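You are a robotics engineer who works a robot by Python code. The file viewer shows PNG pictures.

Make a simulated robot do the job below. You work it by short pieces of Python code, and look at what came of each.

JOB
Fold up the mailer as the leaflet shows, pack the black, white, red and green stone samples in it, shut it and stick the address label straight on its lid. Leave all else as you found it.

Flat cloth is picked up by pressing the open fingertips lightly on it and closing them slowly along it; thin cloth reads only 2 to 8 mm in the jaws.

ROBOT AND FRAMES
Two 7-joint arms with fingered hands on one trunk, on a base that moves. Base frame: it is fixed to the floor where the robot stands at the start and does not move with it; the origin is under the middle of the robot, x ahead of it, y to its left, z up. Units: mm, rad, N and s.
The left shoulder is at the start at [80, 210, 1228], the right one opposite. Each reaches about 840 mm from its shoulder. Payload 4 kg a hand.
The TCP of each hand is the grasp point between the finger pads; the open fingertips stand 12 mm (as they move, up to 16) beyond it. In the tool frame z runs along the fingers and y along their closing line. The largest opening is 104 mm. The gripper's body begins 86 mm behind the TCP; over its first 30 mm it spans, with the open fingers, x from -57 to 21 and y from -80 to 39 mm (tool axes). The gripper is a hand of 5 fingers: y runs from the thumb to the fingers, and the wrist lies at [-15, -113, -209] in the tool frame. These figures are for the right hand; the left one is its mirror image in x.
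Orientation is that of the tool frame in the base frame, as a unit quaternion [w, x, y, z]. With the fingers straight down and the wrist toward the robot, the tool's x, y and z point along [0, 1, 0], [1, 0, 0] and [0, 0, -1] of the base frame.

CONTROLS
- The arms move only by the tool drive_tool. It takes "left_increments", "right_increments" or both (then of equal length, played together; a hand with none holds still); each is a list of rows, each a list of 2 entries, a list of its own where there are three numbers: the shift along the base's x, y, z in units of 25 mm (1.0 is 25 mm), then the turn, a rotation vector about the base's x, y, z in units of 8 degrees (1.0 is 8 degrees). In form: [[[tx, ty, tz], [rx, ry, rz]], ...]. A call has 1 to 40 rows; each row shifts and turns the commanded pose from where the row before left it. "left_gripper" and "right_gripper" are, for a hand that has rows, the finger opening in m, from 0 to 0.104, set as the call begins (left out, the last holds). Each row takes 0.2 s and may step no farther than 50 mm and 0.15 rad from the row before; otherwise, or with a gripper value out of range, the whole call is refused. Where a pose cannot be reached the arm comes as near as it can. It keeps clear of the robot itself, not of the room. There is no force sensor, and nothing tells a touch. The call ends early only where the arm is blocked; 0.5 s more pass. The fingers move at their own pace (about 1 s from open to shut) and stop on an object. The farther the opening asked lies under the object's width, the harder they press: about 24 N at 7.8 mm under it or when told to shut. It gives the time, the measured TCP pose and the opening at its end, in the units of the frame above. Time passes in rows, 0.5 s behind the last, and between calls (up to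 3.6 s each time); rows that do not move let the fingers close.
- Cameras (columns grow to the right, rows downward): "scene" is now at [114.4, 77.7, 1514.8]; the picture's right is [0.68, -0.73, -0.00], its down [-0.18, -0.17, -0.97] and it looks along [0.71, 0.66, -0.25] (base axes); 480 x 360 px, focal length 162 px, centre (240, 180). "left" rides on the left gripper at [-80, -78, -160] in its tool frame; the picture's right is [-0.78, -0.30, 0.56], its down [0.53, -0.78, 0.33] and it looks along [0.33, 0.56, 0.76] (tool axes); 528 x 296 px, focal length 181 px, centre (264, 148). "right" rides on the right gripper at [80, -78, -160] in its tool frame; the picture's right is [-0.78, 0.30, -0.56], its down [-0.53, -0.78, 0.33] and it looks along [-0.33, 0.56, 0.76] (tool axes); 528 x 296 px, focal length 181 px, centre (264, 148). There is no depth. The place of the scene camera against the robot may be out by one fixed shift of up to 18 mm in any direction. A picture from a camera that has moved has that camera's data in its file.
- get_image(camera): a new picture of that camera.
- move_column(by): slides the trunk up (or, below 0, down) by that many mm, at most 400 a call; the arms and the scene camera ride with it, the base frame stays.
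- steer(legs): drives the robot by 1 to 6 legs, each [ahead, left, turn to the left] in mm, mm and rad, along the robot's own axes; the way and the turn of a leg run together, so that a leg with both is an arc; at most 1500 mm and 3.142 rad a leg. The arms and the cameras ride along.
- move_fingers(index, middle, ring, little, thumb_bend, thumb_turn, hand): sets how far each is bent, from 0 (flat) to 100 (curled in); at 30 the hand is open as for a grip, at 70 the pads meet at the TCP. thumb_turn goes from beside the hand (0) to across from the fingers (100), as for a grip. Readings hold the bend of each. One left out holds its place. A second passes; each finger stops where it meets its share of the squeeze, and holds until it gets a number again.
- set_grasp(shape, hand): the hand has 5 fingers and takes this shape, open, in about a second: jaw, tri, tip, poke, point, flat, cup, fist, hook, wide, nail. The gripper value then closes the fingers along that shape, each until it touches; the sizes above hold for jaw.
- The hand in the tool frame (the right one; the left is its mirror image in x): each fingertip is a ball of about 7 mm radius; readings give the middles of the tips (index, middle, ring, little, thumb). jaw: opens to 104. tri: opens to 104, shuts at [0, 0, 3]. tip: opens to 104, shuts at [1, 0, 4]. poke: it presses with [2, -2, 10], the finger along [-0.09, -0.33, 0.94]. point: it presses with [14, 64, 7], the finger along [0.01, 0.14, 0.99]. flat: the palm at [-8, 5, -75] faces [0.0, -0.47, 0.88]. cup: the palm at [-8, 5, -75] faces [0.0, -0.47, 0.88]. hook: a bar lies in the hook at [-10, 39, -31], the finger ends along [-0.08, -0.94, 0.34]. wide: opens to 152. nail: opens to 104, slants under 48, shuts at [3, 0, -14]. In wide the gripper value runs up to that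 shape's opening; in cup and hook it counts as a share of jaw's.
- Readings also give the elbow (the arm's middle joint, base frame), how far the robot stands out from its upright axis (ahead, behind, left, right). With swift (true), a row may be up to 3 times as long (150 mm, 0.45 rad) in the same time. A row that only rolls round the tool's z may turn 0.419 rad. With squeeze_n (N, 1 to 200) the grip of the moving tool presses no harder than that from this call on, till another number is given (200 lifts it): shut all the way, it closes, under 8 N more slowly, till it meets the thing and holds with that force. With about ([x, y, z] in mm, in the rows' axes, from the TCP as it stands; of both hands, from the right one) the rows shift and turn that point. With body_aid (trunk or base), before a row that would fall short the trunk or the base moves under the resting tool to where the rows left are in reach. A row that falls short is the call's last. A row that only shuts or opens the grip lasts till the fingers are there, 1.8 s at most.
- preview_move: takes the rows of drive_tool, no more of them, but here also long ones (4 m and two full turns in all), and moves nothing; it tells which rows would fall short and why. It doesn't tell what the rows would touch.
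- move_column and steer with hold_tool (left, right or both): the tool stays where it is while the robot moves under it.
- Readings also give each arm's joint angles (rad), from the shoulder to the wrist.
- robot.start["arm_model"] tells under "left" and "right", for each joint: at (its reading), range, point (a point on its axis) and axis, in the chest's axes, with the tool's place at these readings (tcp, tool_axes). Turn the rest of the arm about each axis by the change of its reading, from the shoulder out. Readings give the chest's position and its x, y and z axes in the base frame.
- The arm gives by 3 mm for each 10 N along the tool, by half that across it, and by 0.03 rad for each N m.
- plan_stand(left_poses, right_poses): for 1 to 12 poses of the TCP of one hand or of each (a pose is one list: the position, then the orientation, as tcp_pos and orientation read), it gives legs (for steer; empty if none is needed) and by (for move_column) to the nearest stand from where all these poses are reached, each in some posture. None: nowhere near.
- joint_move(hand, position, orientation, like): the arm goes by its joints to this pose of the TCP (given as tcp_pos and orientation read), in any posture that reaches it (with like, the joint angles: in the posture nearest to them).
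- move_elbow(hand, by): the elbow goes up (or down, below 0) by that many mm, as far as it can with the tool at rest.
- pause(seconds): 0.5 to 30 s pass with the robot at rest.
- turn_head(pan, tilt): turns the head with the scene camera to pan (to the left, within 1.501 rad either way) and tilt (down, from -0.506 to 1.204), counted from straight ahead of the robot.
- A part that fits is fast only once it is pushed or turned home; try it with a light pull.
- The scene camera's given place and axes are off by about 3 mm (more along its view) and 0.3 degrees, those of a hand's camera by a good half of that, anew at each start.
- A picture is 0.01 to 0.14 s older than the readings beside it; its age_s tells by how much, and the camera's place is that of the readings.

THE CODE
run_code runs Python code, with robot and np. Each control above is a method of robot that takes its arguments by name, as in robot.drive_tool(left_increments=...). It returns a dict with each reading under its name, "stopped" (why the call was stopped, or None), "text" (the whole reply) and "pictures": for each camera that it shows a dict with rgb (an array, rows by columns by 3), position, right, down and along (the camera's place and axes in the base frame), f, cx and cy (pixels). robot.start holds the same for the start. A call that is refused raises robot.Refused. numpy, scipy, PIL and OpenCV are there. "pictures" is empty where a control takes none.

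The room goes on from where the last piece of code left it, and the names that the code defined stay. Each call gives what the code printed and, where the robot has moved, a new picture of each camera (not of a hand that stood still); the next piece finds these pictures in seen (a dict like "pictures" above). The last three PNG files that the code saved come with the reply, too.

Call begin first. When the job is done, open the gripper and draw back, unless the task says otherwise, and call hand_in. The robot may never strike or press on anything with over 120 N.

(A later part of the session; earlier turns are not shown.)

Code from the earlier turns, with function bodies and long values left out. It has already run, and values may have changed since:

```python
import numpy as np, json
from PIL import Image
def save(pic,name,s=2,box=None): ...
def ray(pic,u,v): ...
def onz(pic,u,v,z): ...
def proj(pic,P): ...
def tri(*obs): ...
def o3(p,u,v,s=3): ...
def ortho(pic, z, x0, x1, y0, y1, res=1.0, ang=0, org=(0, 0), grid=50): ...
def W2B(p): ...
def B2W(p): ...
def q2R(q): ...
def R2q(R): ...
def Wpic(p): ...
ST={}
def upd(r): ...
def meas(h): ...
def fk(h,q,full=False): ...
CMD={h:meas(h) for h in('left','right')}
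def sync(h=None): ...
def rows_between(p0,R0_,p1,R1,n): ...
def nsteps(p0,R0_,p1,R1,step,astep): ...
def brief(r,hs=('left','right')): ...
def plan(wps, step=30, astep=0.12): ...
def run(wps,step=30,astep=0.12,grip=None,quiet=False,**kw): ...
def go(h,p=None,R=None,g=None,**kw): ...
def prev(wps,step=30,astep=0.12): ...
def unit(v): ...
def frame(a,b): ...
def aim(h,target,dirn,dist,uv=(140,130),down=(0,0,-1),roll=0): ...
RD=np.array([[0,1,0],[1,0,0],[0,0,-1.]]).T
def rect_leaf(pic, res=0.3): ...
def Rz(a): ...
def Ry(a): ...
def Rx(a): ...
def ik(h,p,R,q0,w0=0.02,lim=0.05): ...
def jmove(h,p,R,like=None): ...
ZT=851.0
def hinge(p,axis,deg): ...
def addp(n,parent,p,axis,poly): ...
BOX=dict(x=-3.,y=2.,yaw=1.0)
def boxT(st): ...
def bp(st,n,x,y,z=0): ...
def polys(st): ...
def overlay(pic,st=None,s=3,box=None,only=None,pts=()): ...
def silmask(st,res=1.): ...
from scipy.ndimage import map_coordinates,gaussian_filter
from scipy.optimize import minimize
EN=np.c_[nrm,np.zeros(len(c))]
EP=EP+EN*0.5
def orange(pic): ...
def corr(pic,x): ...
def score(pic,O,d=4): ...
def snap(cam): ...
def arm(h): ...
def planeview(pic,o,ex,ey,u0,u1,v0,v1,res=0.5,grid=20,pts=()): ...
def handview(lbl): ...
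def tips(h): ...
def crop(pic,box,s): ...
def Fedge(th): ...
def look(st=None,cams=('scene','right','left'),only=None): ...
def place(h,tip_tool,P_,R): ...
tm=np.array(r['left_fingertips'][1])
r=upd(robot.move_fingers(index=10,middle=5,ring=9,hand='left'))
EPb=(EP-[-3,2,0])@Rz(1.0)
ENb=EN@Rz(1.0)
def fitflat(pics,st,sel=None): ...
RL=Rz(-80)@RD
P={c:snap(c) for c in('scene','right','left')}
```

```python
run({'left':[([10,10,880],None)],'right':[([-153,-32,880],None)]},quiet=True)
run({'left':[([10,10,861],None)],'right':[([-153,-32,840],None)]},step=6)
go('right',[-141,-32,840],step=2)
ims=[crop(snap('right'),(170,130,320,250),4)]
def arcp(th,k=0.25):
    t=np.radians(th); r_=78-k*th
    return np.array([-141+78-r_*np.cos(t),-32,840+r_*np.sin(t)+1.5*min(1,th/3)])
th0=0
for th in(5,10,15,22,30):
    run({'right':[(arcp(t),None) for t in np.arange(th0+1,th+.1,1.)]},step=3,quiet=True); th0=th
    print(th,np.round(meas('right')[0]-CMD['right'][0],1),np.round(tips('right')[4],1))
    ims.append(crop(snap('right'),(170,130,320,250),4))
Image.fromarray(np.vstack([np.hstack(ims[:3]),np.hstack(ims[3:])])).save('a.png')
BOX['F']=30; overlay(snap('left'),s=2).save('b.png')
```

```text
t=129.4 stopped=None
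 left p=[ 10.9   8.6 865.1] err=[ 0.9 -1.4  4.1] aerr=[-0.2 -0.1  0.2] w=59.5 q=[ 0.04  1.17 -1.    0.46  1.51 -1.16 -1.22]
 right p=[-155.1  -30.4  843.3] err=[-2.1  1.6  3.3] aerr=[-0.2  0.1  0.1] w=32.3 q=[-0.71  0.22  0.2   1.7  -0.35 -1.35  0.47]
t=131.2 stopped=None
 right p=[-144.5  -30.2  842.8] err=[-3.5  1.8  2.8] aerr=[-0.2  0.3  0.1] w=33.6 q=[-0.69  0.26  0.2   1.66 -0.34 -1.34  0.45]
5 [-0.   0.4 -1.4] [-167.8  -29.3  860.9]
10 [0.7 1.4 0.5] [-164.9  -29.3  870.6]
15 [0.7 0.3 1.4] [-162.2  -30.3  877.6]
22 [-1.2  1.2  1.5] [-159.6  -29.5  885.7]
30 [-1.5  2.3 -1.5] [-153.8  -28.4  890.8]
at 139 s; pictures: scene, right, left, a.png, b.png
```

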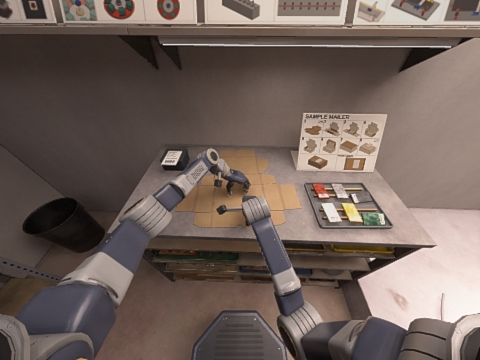

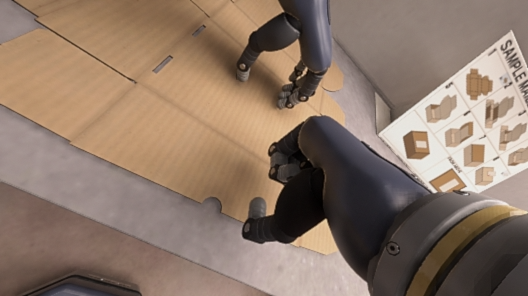

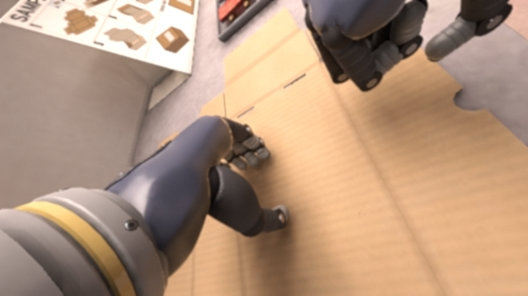

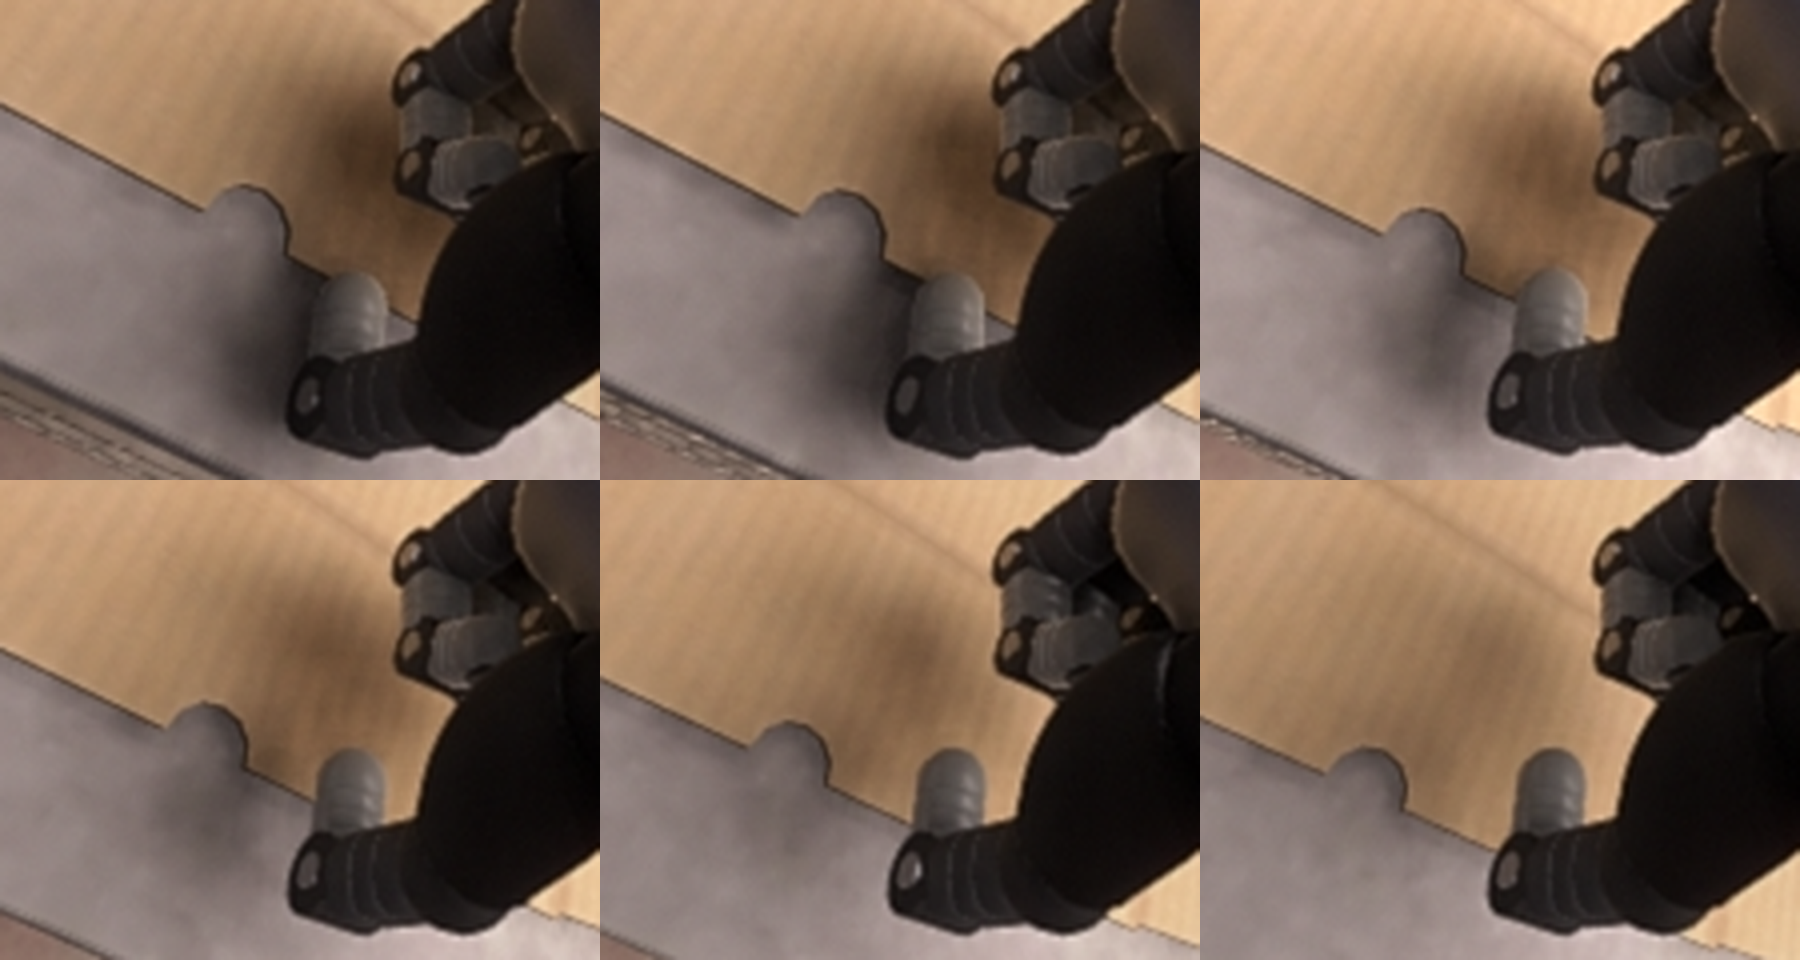

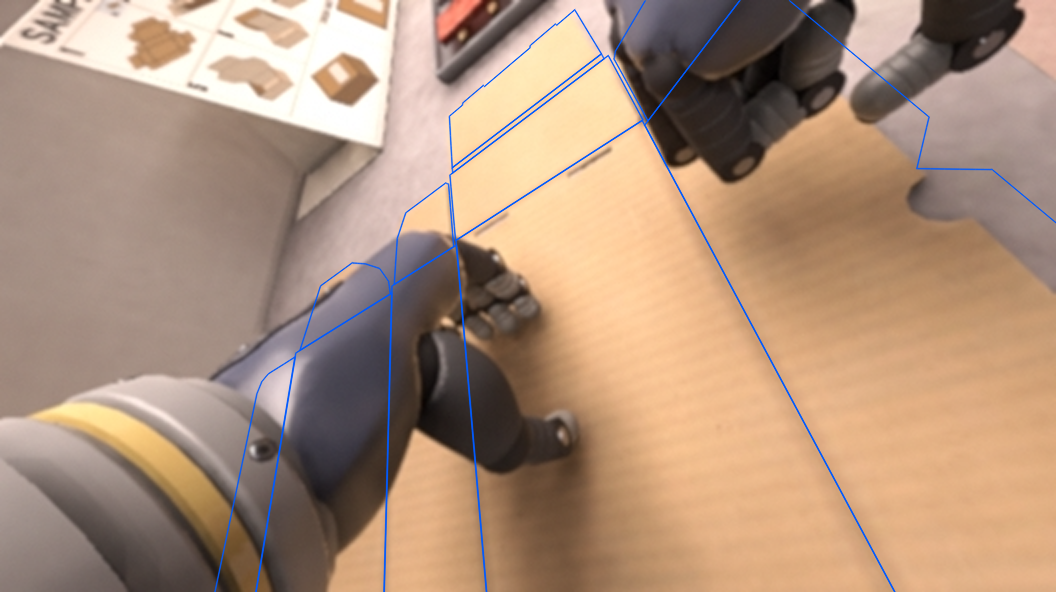

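```python
BOX['F']=0
run({'left':[([10,40,930],None),([0,245,950],RD)],'right':[([-150,-100,950],None),([0,-245,950],RD)]})
for h in('left','right'): upd(robot.set_grasp(shape='poke',hand=h)); print(ST[h+'_fingertips'])
P={c:snap(c) for c in('scene','right','left')}
BOX.update(fitflat(list(P.values()),BOX)); print(BOX)
eL=bp(BOX,'iL',75.5,245); eR=bp(BOX,'iR',75.5,-245); print(eL,eR)
pL=np.array([eL[0]+12,eL[1],862.]); pR=np.array([eR[0]+12,eR[1],862.])
run({'left':[(pL+[0,0,15],None)],'right':[(pR+[0,0,15],None)]},step=20)
for dz in(4,2,0,-1):
    run({'left':[(pL+[0,0,dz],None)],'right':[(pR+[0,0,dz],None)]},step=5,quiet=True); print(dz,np.round(tips('left')[0],1),np.round(tips('right')[0],1))
P=look()
```

```text
t=143.6 stopped=None
 left p=[  1.  244.7 948.8] err=[ 1.  -0.3 -1.2] aerr=[-0.3 -0.2 -0. ] w=58.2 q=[ 0.75  1.05 -1.15  1.39  0.68 -1.24  0.45]
 right p=[  -1.2 -243.3  951.2] err=[-1.2  1.7  1.2] aerr=[-0.3  0.2  0.1] w=33.3 q=[-0.15  0.76  0.41  1.39 -0.13 -1.47 -0.28]
[[-1.5, 4.7, 3.6], [8.6, -3.4, -44.2], [25.0, -7.1, -51.7], [38.4, -8.3, -57.2], [-11.5, 0.8, -35.6]]
[[2.0, 3.5, 4.9], [-9.2, -4.4, -43.1], [-24.8, -7.8, -49.7], [-38.0, -7.9, -57.3], [11.6, 1.1, -38.7]]
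{'x': np.float64(-8.5), 'y': np.float64(2.1), 'yaw': np.float64(1.58), 'F': 0}
[ 60.216 249.089 851.   ] [  73.727 -240.725  851.   ]
t=148.7 stopped=None
 left p=[ 72.6 248.  876. ] err=[ 0.4 -1.1 -1. ] aerr=[-0.3 -0.2 -0. ] w=0.0 q=[ 0.53  1.06 -1.13  0.91  0.72 -0.94  0.33]
 right p=[  83.8 -238.4  878. ] err=[-1.9  2.4  1. ] aerr=[-0.3  0.2  0.1] w=0.0 q=[-0.07  0.92  0.39  0.82 -0.17 -1.07 -0.24]
4 [ 74.2 245.1 861.2] [  83.7 -237.   863.2]
2 [ 73.3 245.5 860.1] [  83.5 -237.1  861.3]
0 [ 72.6 244.7 857.9] [  82.4 -236.6  857.6]
-1 [ 72.8 245.  857.7] [  83.8 -237.9  858.2]
at 152 s; pictures: scene, right, left, a.png, b.png, c.png
```

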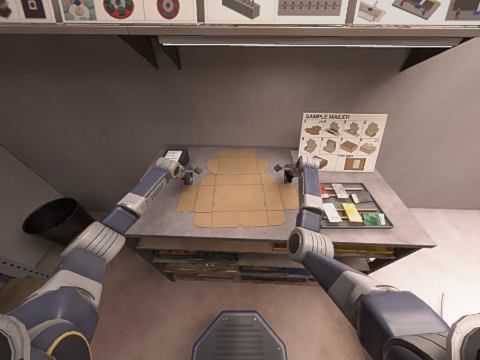

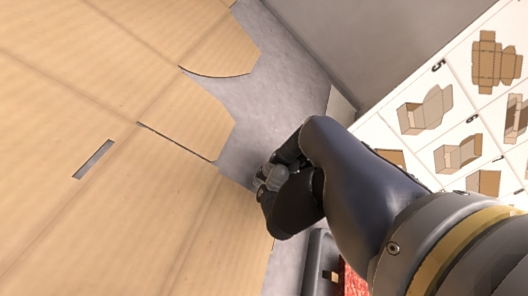

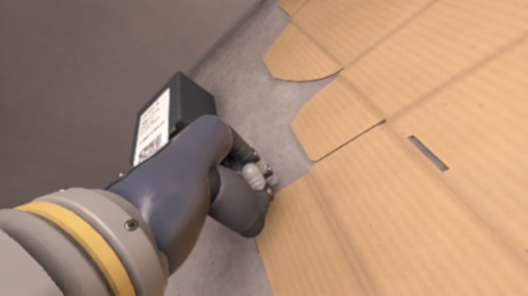

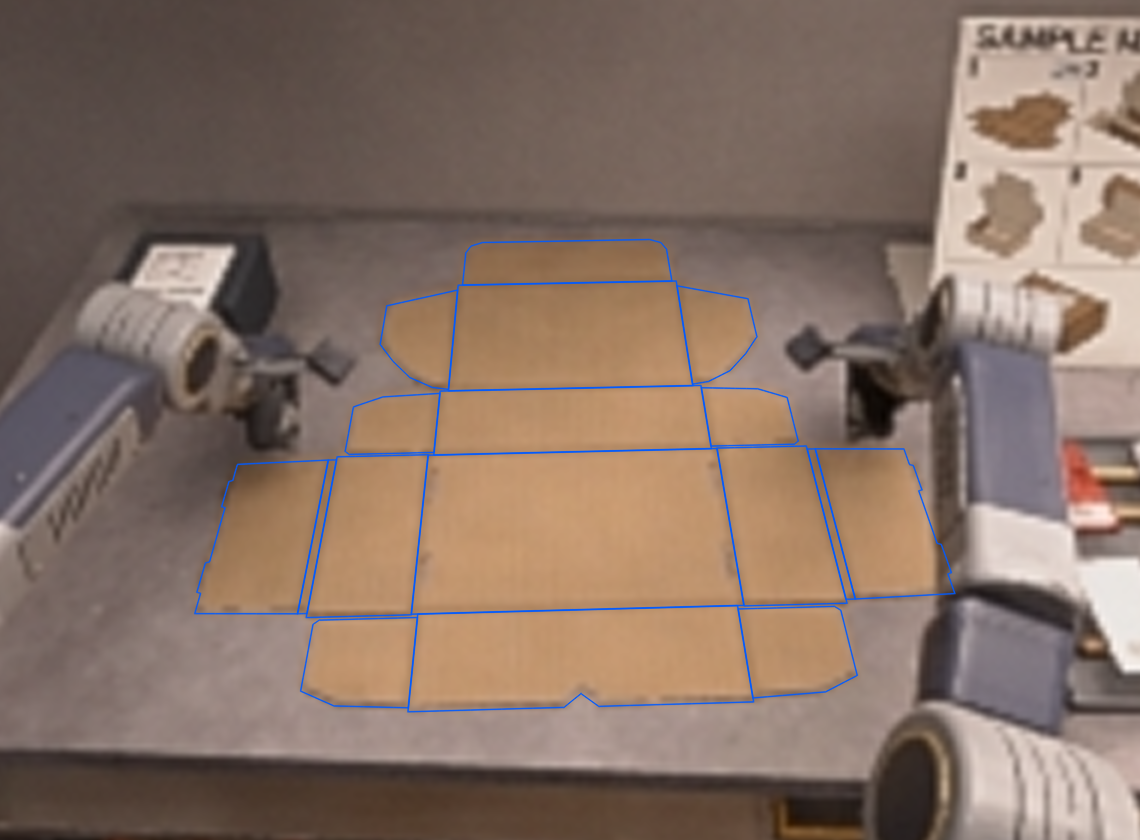

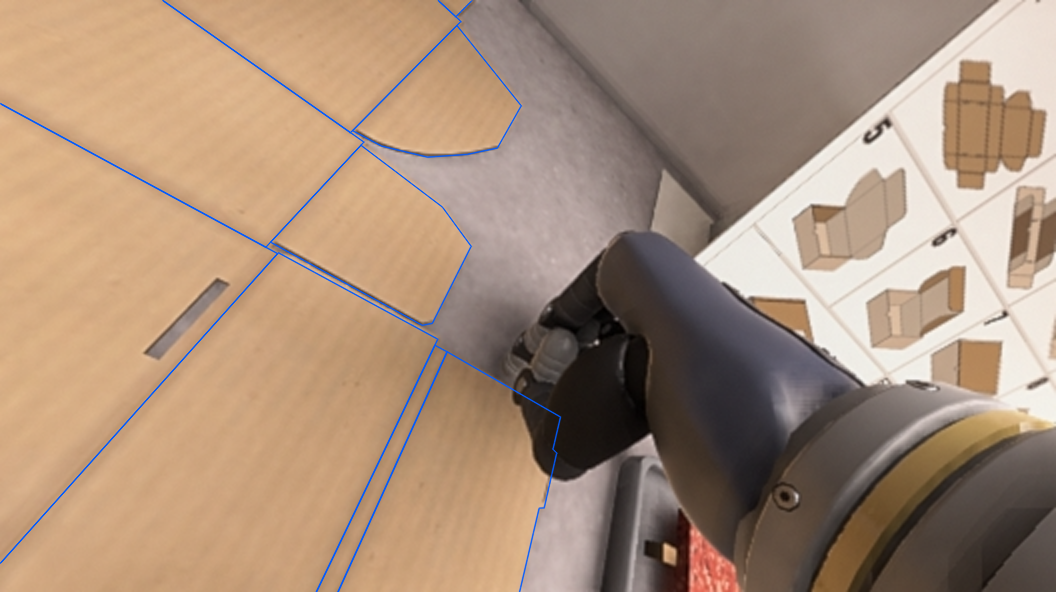

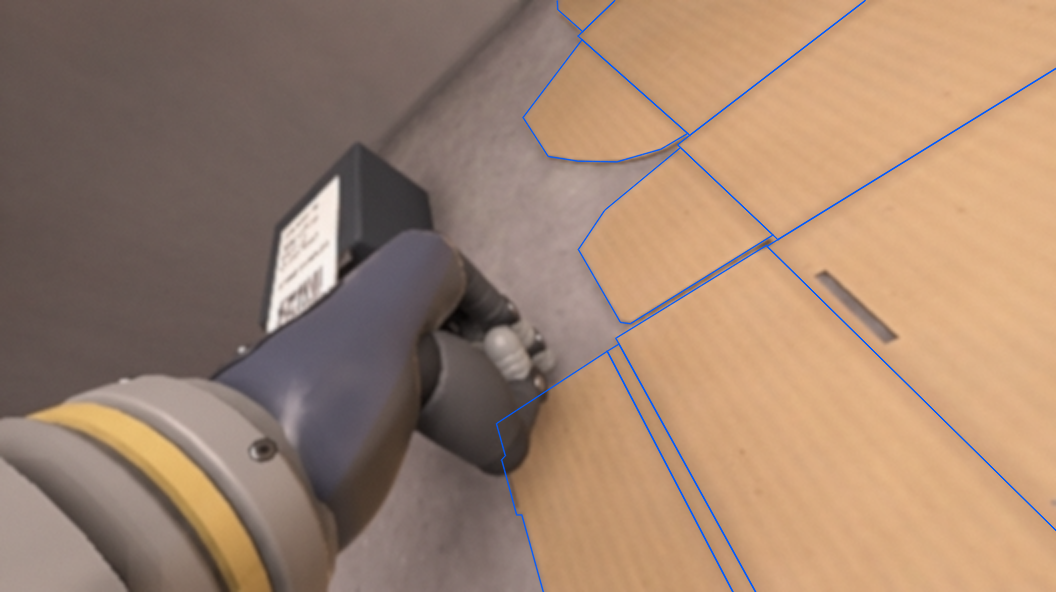

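```python
run({'left':[([15,249,860.5],None)],'right':[([15,-241,860.5],None)]},step=6)
P={c:snap(c) for c in('scene','right','left')}
BOX.update(x=-60,yaw=0); BOX.update(fitflat(list(P.values()),BOX)); print(BOX); print(tips('left')[0],tips('right')[0])
P=look(cams=('scene',))
```

```text
t=154.4 stopped=None
 left p=[ 14.7 248.2 861.6] err=[-0.3 -0.8  1.1] aerr=[-0.3 -0.2 -0. ] w=0.0 q=[ 0.71  0.93 -1.21  1.2   0.6  -1.01  0.42]
 right p=[  13.6 -241.1  861.6] err=[-1.4 -0.1  1.1] aerr=[-0.3  0.  -0. ] w=0.0 q=[-0.16  0.67  0.44  1.21 -0.1  -1.19 -0.28]
{'x': np.float64(-62.5), 'y': np.float64(2.3), 'yaw': np.float64(0.64), 'F': 0}
[ 13.015 245.407 859.907] [  14.662 -239.537  858.99 ]
at 154 s; pictures: scene, right, left, a.png
```

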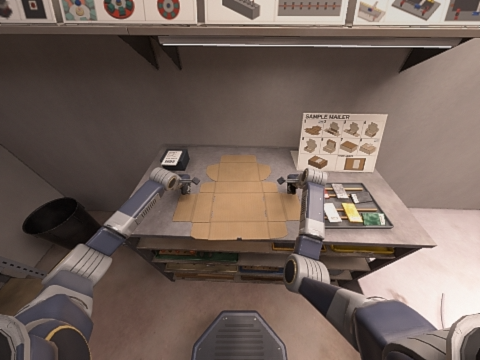

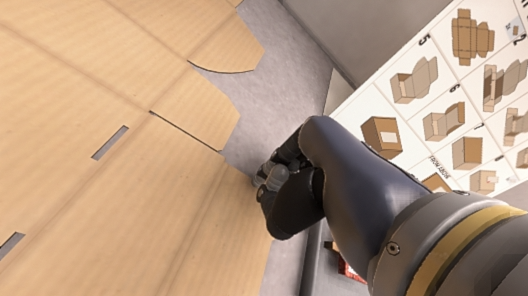

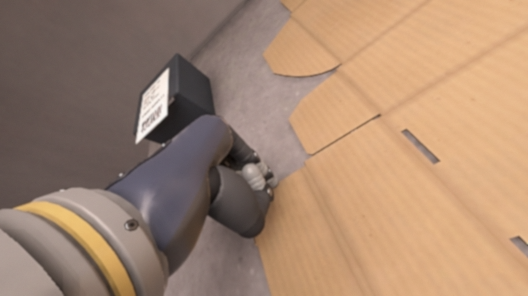

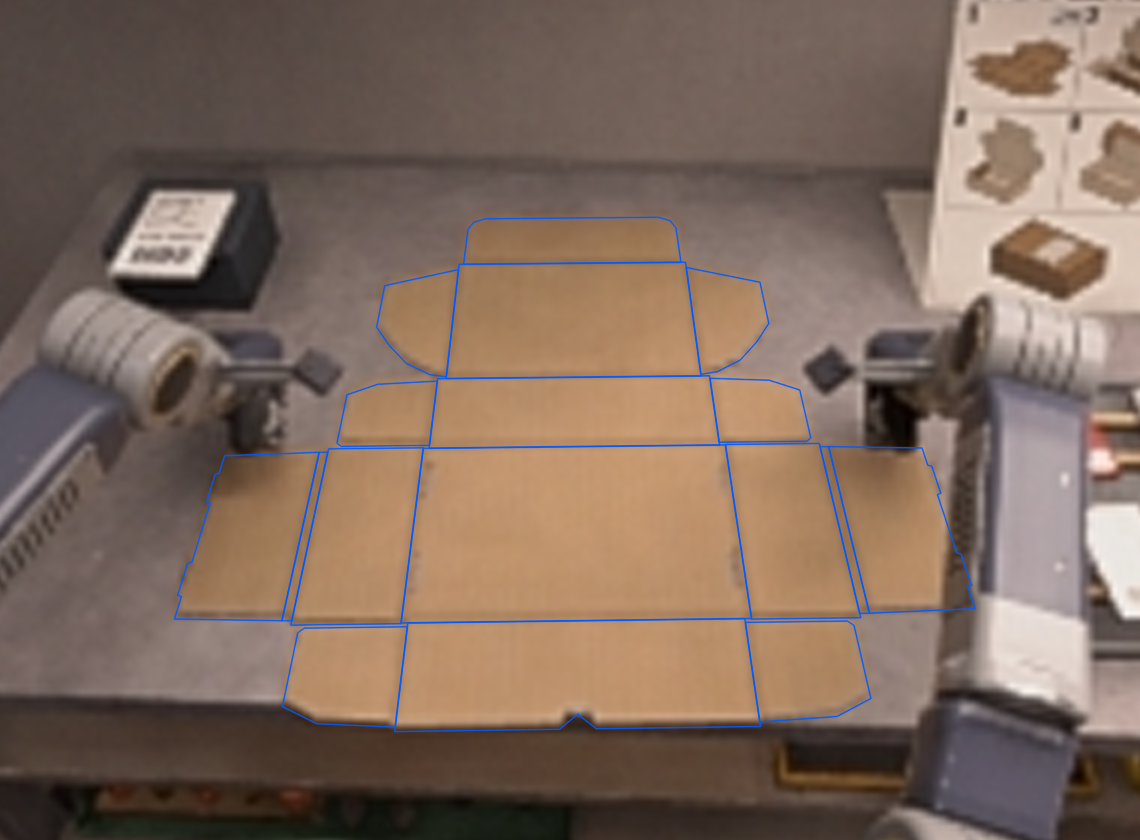

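```python
run({'left':[([-64,249,860.5],None)],'right':[([-91,-241,860.5],None)]},step=7)
run({'left':[([-58,249,865],None),([-58,249,960],None)],'right':[([-85,-241,865],None),([-85,-241,960],None)]},quiet=True)
P={c:snap(c) for c in('scene','right','left')}
BOX.update(x=-155,yaw=-2.5); BOX.update(fitflat(list(P.values()),BOX,sel=lambda E:E[:,0]>-40)); print(BOX)
P=look()
```

```text
t=158.1 stopped=None
 left p=[-65.4 247.1 860.9] err=[-1.4 -1.9  0.4] aerr=[-0.2 -0.3 -0. ] w=0.0 q=[ 0.98  0.77 -1.32  1.56  0.48 -1.13  0.44]
 right p=[ -92.4 -240.3  864.7] err=[-1.4  0.7  4.2] aerr=[-0.3 -0.2 -0.2] w=0.0 q=[-0.24  0.34  0.46  1.67  0.   -1.34 -0.25]
{'x': np.float64(-132.1), 'y': np.float64(1.7), 'yaw': np.float64(1.21), 'F': 0}
at 160 s; pictures: scene, right, left, a.png, b.png, c.png
```

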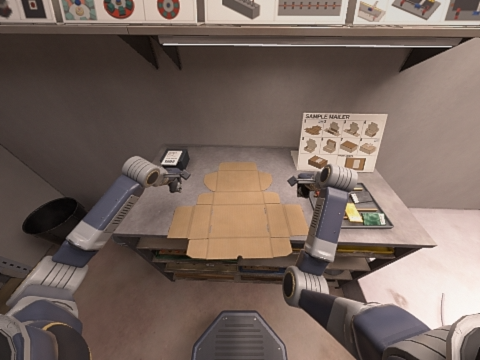

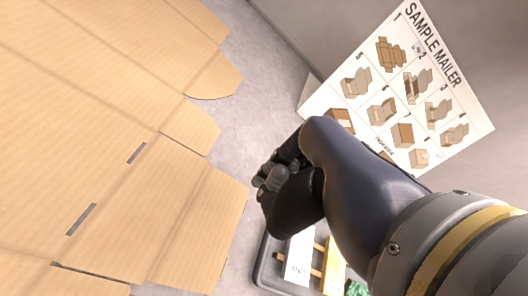

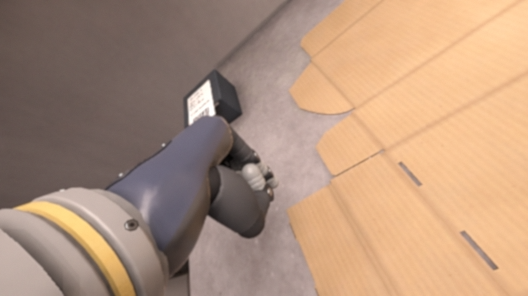

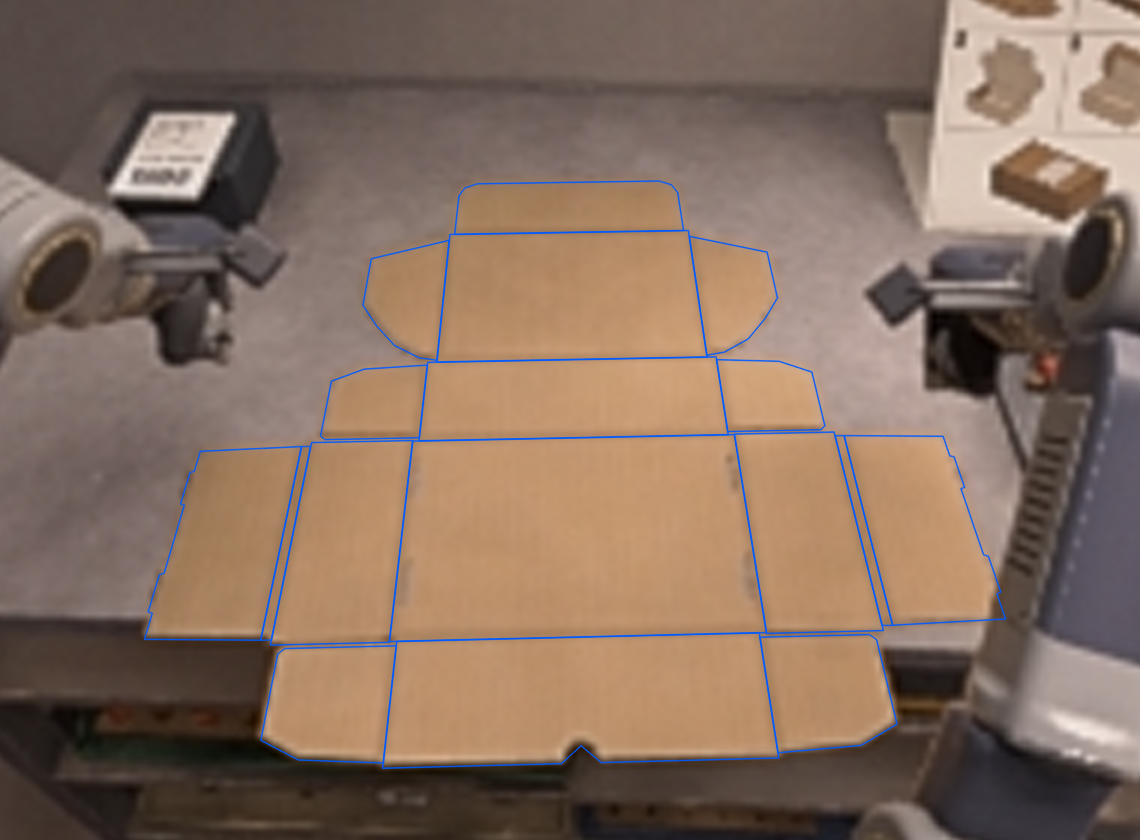

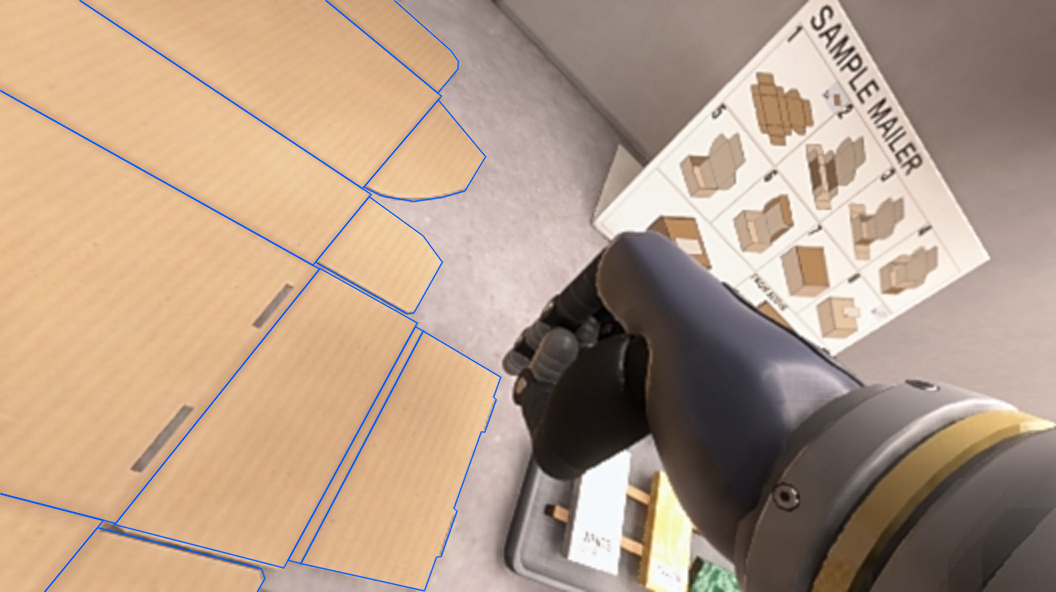

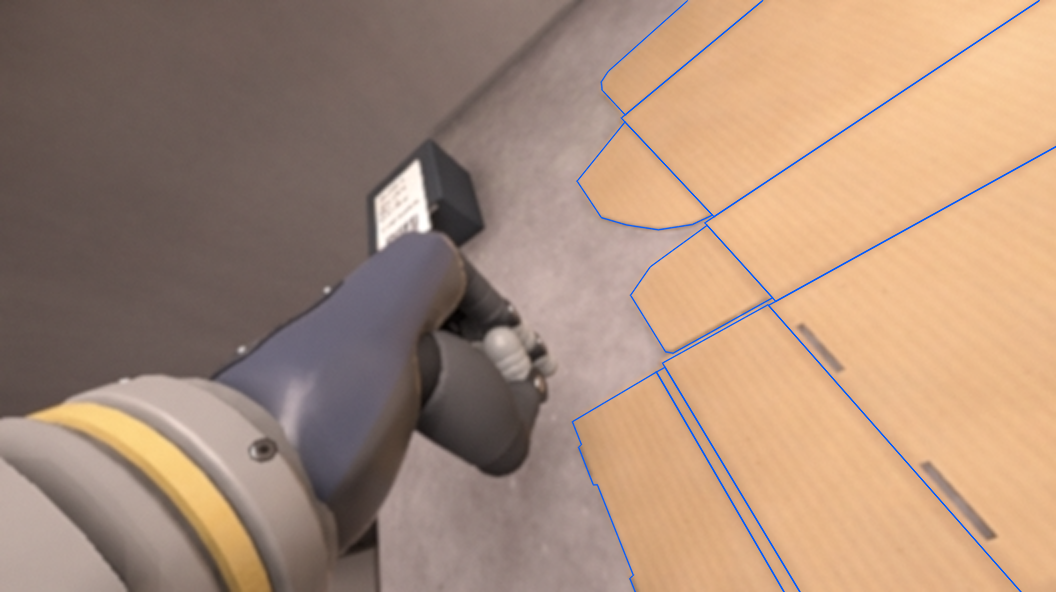

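```python
upd(robot.set_grasp(shape='jaw',hand='left')); upd(robot.set_grasp(shape='nail',hand='right'))
RL=Rz(-80)@RD
run({'left':[(bp(BOX,'base',30,55,60),RL)],'right':[([-300,-150,940],Ry(-15)@RD)]},grip={'left':60,'right':46})
upd(robot.move_fingers(index=100,hand='right')); upd(robot.pause(seconds=1)); tt=np.array(ST['right_fingertips'][4]); print(ST['right_fingertips'])
RR=Ry(-15)@RD
def Fball(th,r_=68,y=-45):
    st=dict(BOX,F=th); return bp(st,'F',-79.5-r_,y,-9)
wps=[(place('right',tt,Fball(-12)+[-35,0,0],RR),RR),(place('right',tt,Fball(-12),RR),RR)]+[(place('right',tt,Fball(t),RR),RR) for t in range(0,125,15)]
prev({'right':wps}); arm('right'); arm('left')
```

```text
t=166.2 stopped=None
 left p=[-104.4   55.7  911.3] err=[-1.1 -1.6  0.3] aerr=[-0.3  0.2 -0.1] w=60.0 q=[ 0.55  1.02 -1.23  1.32  1.41 -1.25 -0.81]
 right p=[-301.7 -147.8  940.6] err=[-1.7  2.2  0.6] aerr=[ 0.1  0.3 -0. ] w=45.6 q=[-0.58 -0.58  0.04  2.52 -0.45 -1.15  0.58]
[[4.7, -10.5, -51.2], [-9.6, -4.2, -47.2], [-25.2, -7.5, -56.0], [-35.2, -8.0, -61.8], [0.8, -31.1, -14.9]]
every row is in reach
right 
right elbow [-697. -309.  988.] wrist [-465. -164. 1113.]
left elbow [-338.  358. 1065.] wrist [-109.  171. 1121.]
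at 168 s; pictures: scene, right, left
```

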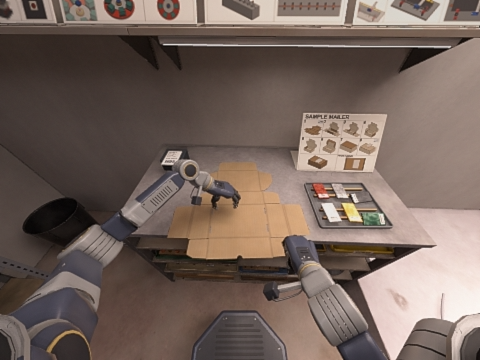

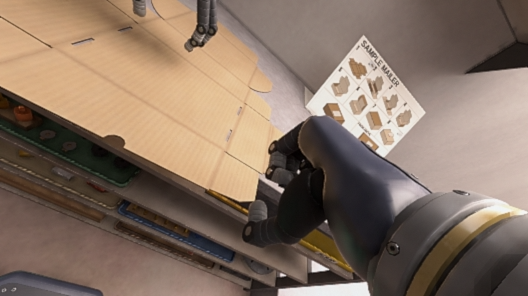

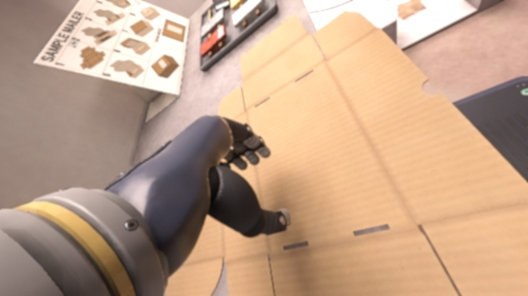

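```python
RR=Ry(-22)@RD
b0=Fball(0); b0[2]=837
run({'left':[(bp(BOX,'base',30,55,25),None),(bp(BOX,'base',30,55,10),None)],'right':[(place('right',tt,b0+[-28,0,40],RR),RR),(place('right',tt,b0+[-28,0,0],RR),RR)]},step=12)
go('right',place('right',tt,b0,RR),step=8)
run({'right':[(place('right',tt,Fball(t),RR),RR) for t in range(5,65,5)]},step=8)
BOX['F']=60; P=look()
```

```text
t=172.7 stopped=None
 left p=[-103.8   56.6  864.5] err=[-0.6 -0.7  3.5] aerr=[-0.2 -0.1 -0.2] w=59.8 q=[ 0.55  0.95 -1.27  1.25  1.38 -1.17 -0.89]
 right p=[-274.6  -43.6  835.2] err=[-2.4  3.6  0.4] aerr=[-0.1  0.5 -0.2] w=35.3 q=[-0.61 -0.39 -0.3   1.98 -1.   -1.02  1.13]
t=174.0 stopped=None
 right p=[-245.2  -47.2  836. ] err=[-1.   0.   1.2] aerr=[-0.1  0.5 -0.2] w=35.3 q=[-0.59 -0.32 -0.24  1.95 -0.91 -0.98  1.05]
t=177.0 stopped=None
 right p=[-218.9  -46.5  903.7] err=[-0.9  0.2  0.5] aerr=[-0.1  0.5 -0.2] w=36.8 q=[-0.56 -0.18 -0.22  2.09 -0.74 -1.15  0.78]
at 177 s; pictures: scene, right, left, a.png, b.png, c.png
```

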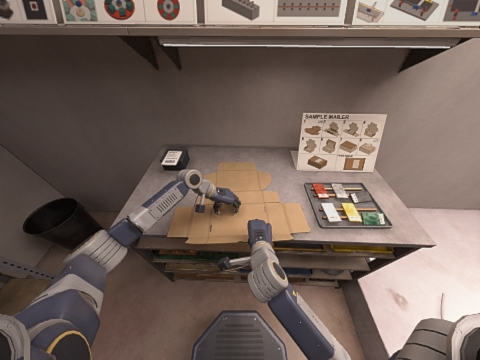

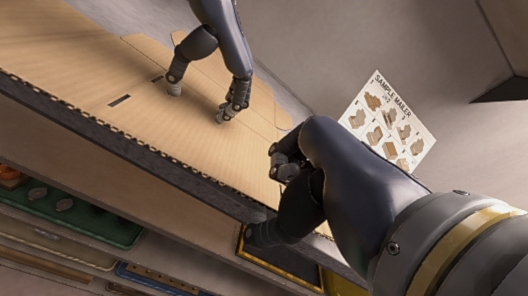

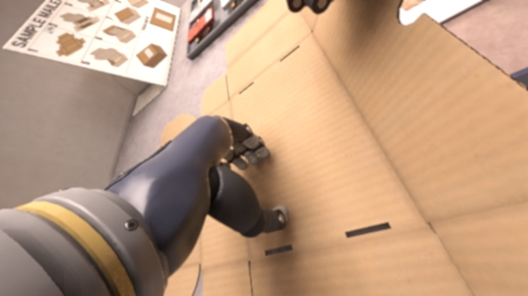

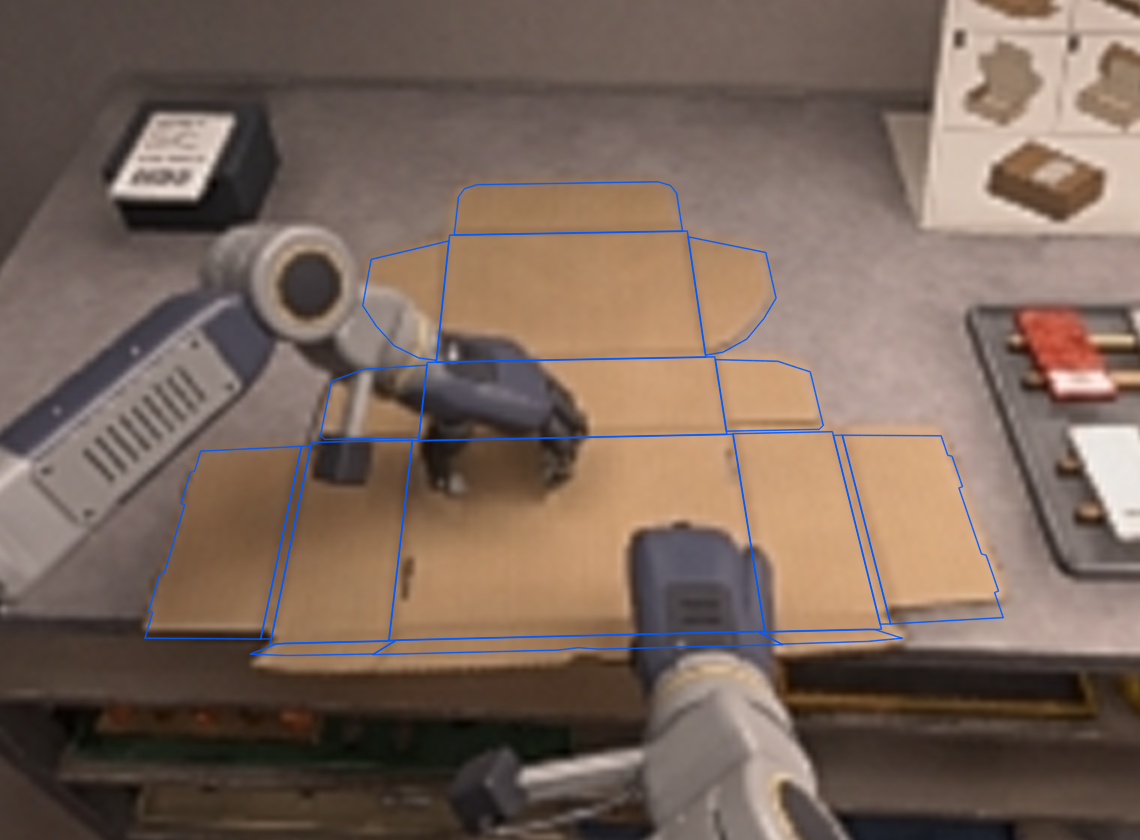

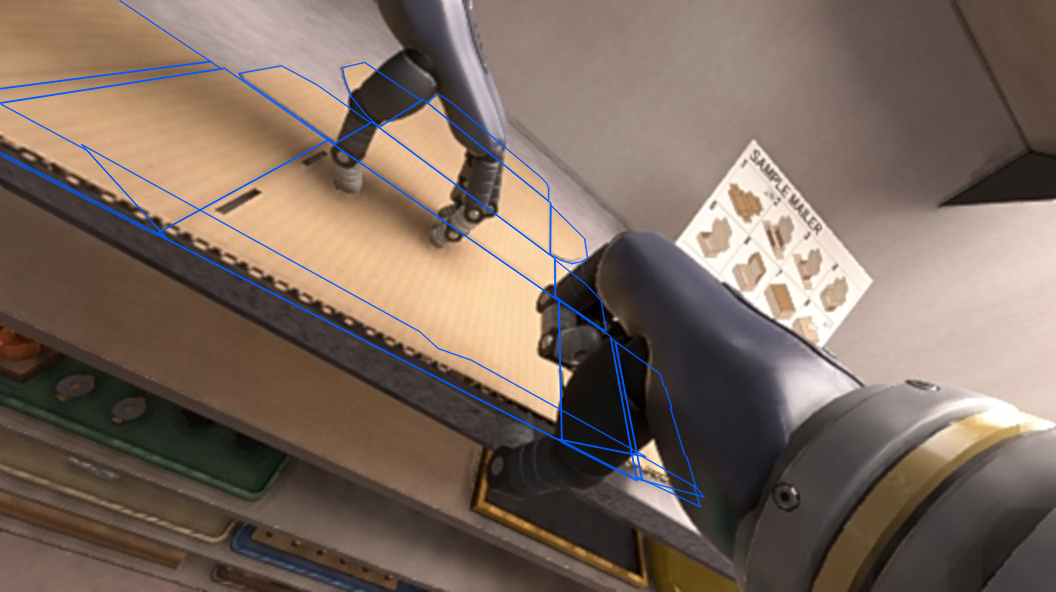

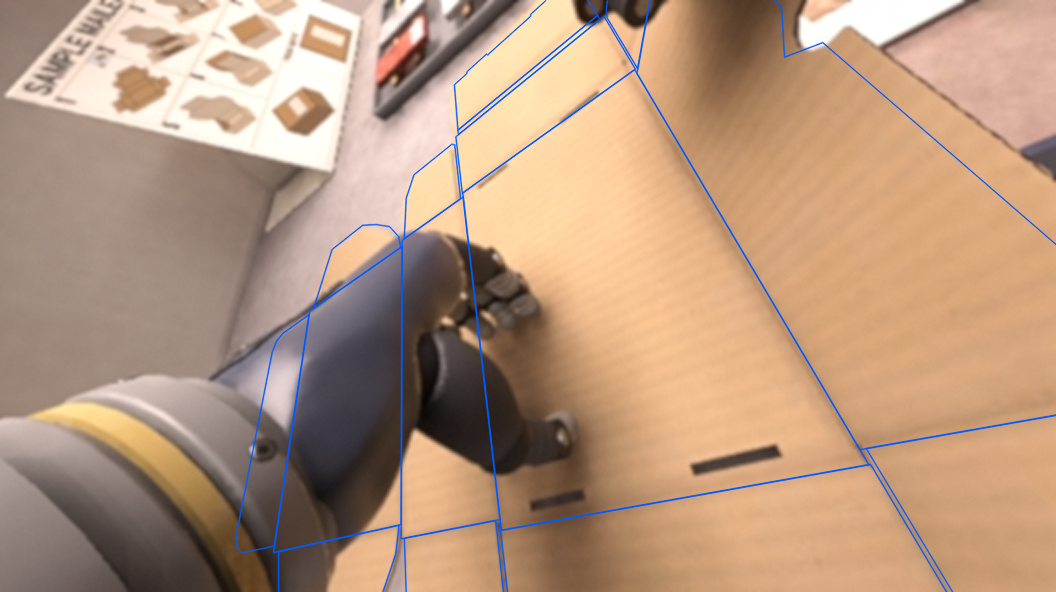

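```python
run({'right':[(place('right',tt,Fball(t),RR),RR) for t in range(65,120,5)]},step=8)
BOX['F']=115; P=look()
```

```text
t=179.5 stopped=None
 right p=[-157.8  -45.1  917.4] err=[-2.1  0.3  3.1] aerr=[ 0.   0.4 -0.2] w=36.3 q=[-0.48  0.02 -0.15  1.97 -0.59 -1.15  0.63]
at 180 s; pictures: scene, right, left, a.png, b.png, c.png
```

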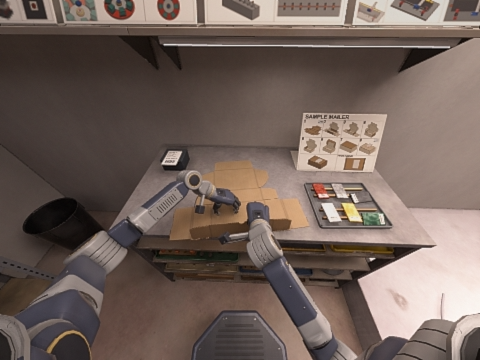

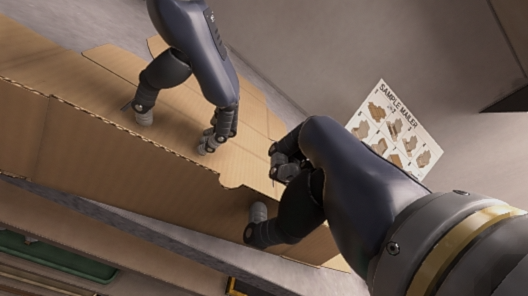

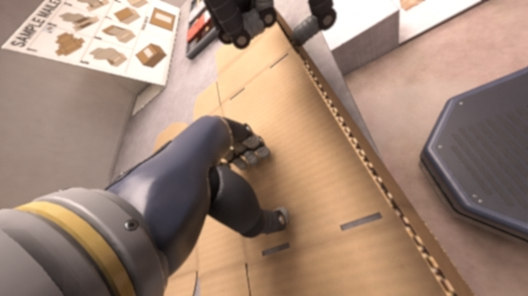

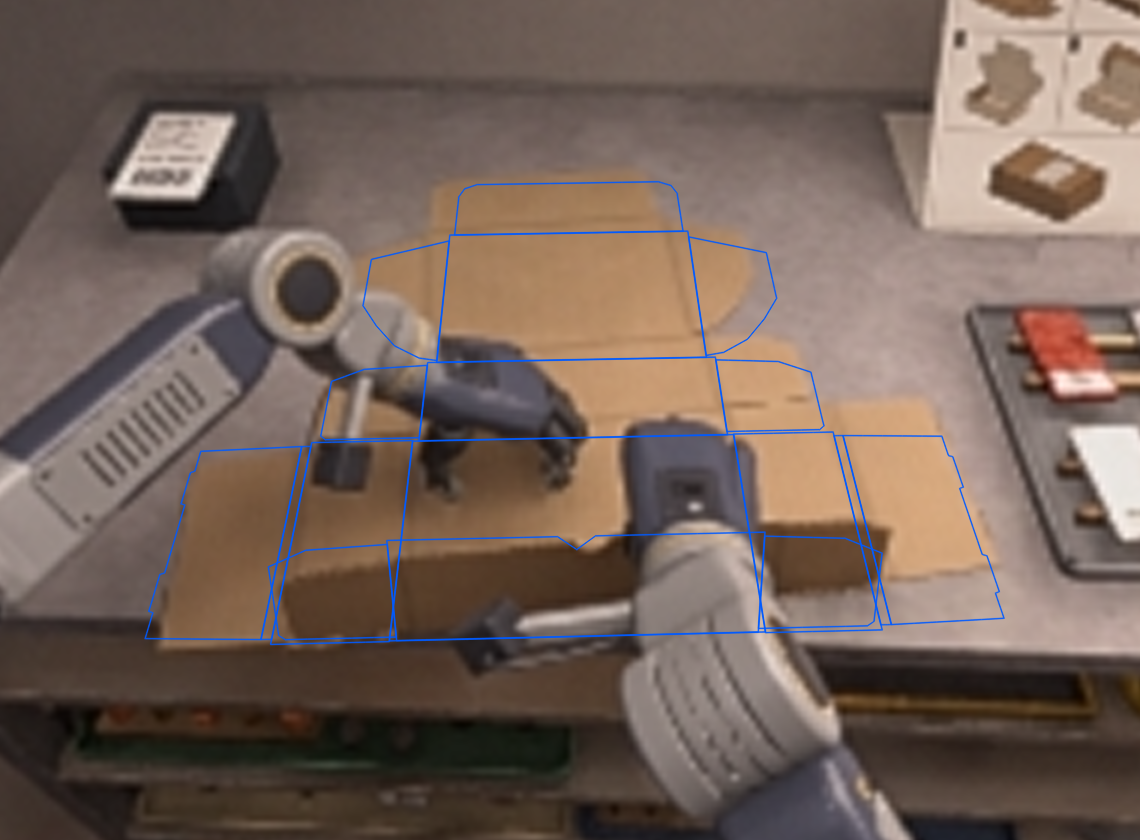

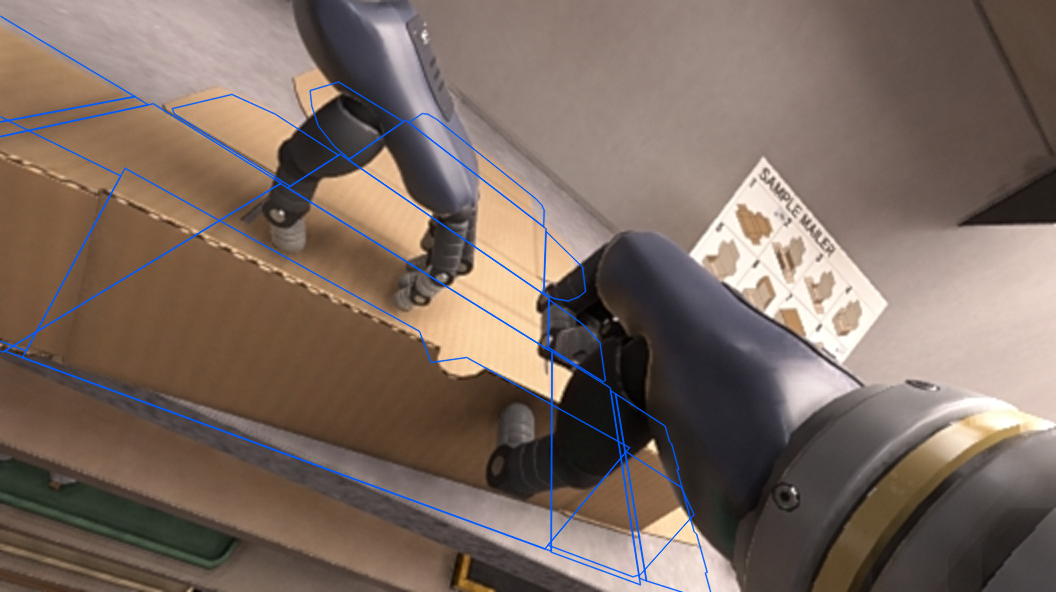

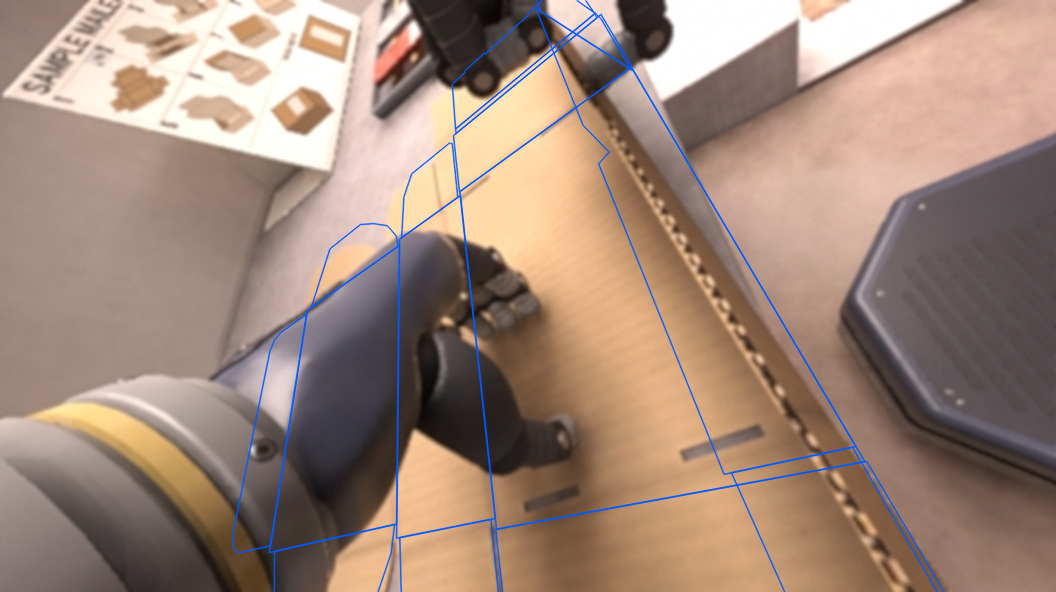

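```python
VIEW={}
def show(pic,f,s=2,box=None,st=None,only=None,pts=(),raw=False,gamma=1.0):
    im=overlay(pic,st,s=s,box=box,only=([] if raw else only),pts=pts)
    if gamma!=1: im=Image.fromarray((255*(np.asarray(im)/255.)**gamma).astype(np.uint8))
    im.save(f+'.png'); VIEW[f]=(pic,box or(0,0),s)
def sbox(pic,w=95,h=70):
    u=proj(pic,[BOX['x']+30,BOX['y'],ZT+60]).astype(int); return (int(max(0,u[0]-w)),int(max(0,u[1]-h)),int(u[0]+w),int(u[1]+h))
def look(st=None,cams=('scene','right','left'),only=None,raw=False):
    out={}
    for c,f in zip(cams,'abc'):
        pic=snap(c); out[c]=pic
        if c=='scene': show(pic,f,6,sbox(pic),st,only,raw=raw)
        else: show(pic,f,2,None,st,only,raw=raw)
    return out
def U(f,u,v):
    pic,b,s=VIEW[f]; return (pic,b[0]+u/s,b[1]+v/s)
def fitpts(obs,free,st=None):
    st=dict(st or BOX)
    def f(x):
        s=dict(st); s.update(zip(free,x)); Ts=boxT(s)
        return np.concatenate([proj(pic,(Ts[n]@[a,b,0,1.])[:3])-[u,v] for (n,a,b),(pic,u,v) in obs]+[0.002*(x-x0)])
    x0=np.array([st.get(k,0) for k in free],float); s=least_squares(f,x0,loss='soft_l1')
    print('res',np.round(s.fun[:-len(free)],1)); out={k:round(float(v),1) for k,v in zip(free,s.x)}; print(out); return out
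VIEW['a']=(P['scene'],tuple(proj(P['scene'],[BOX['x']+30,BOX['y'],ZT+50]).astype(int)-[95,75]),6); VIEW['b']=(P['right'],(0,0),2); VIEW['c']=(P['left'],(0,0),2)
o=fitpts([(('iR',74,-285.5),U('a',928,397)),(('iR',-74,-285.5),U('a',998,567)),(('iL',-74,285.5),U('a',158,648)),(('iL',74,285.5),U('a',200,449)),
 (('F',-158,119.5),U('b',105,191)),(('F',-158,12),U('b',438,346)),(('F',-158,-12),U('b',482,370)),(('base',-42,117),U('c',722,443)),(('base',42,117),U('c',552,497))],['x','y','yaw','F'])
BOX.update(o)
run({'right':[(CMD['right'][0]+[-15,0,6],None),(CMD['right'][0]+[-70,0,10],None),(CMD['right'][0]+[-70,0,50],None)]},step=10)
P=look()
```

```text
res [-0.3  0.9  0.3  0.9 -0.5  0.9 -0.8  2.3  0.5 -0.3  0.   0.8  2.4  0.3
  0.3  0.9 -0.8  1.2]
{'x': -121.1, 'y': -1.5, 'yaw': 5.6, 'F': 100.4}
t=182.4 stopped=None
 right p=[-226.3  -43.4  964.8] err=[-0.6  1.9  0.5] aerr=[-0.1  0.5 -0.2] w=35.2 q=[-0.57 -0.04 -0.26  2.22 -0.7  -1.39  0.65]
at 182 s; pictures: scene, right, a.png, b.png, c.png
```

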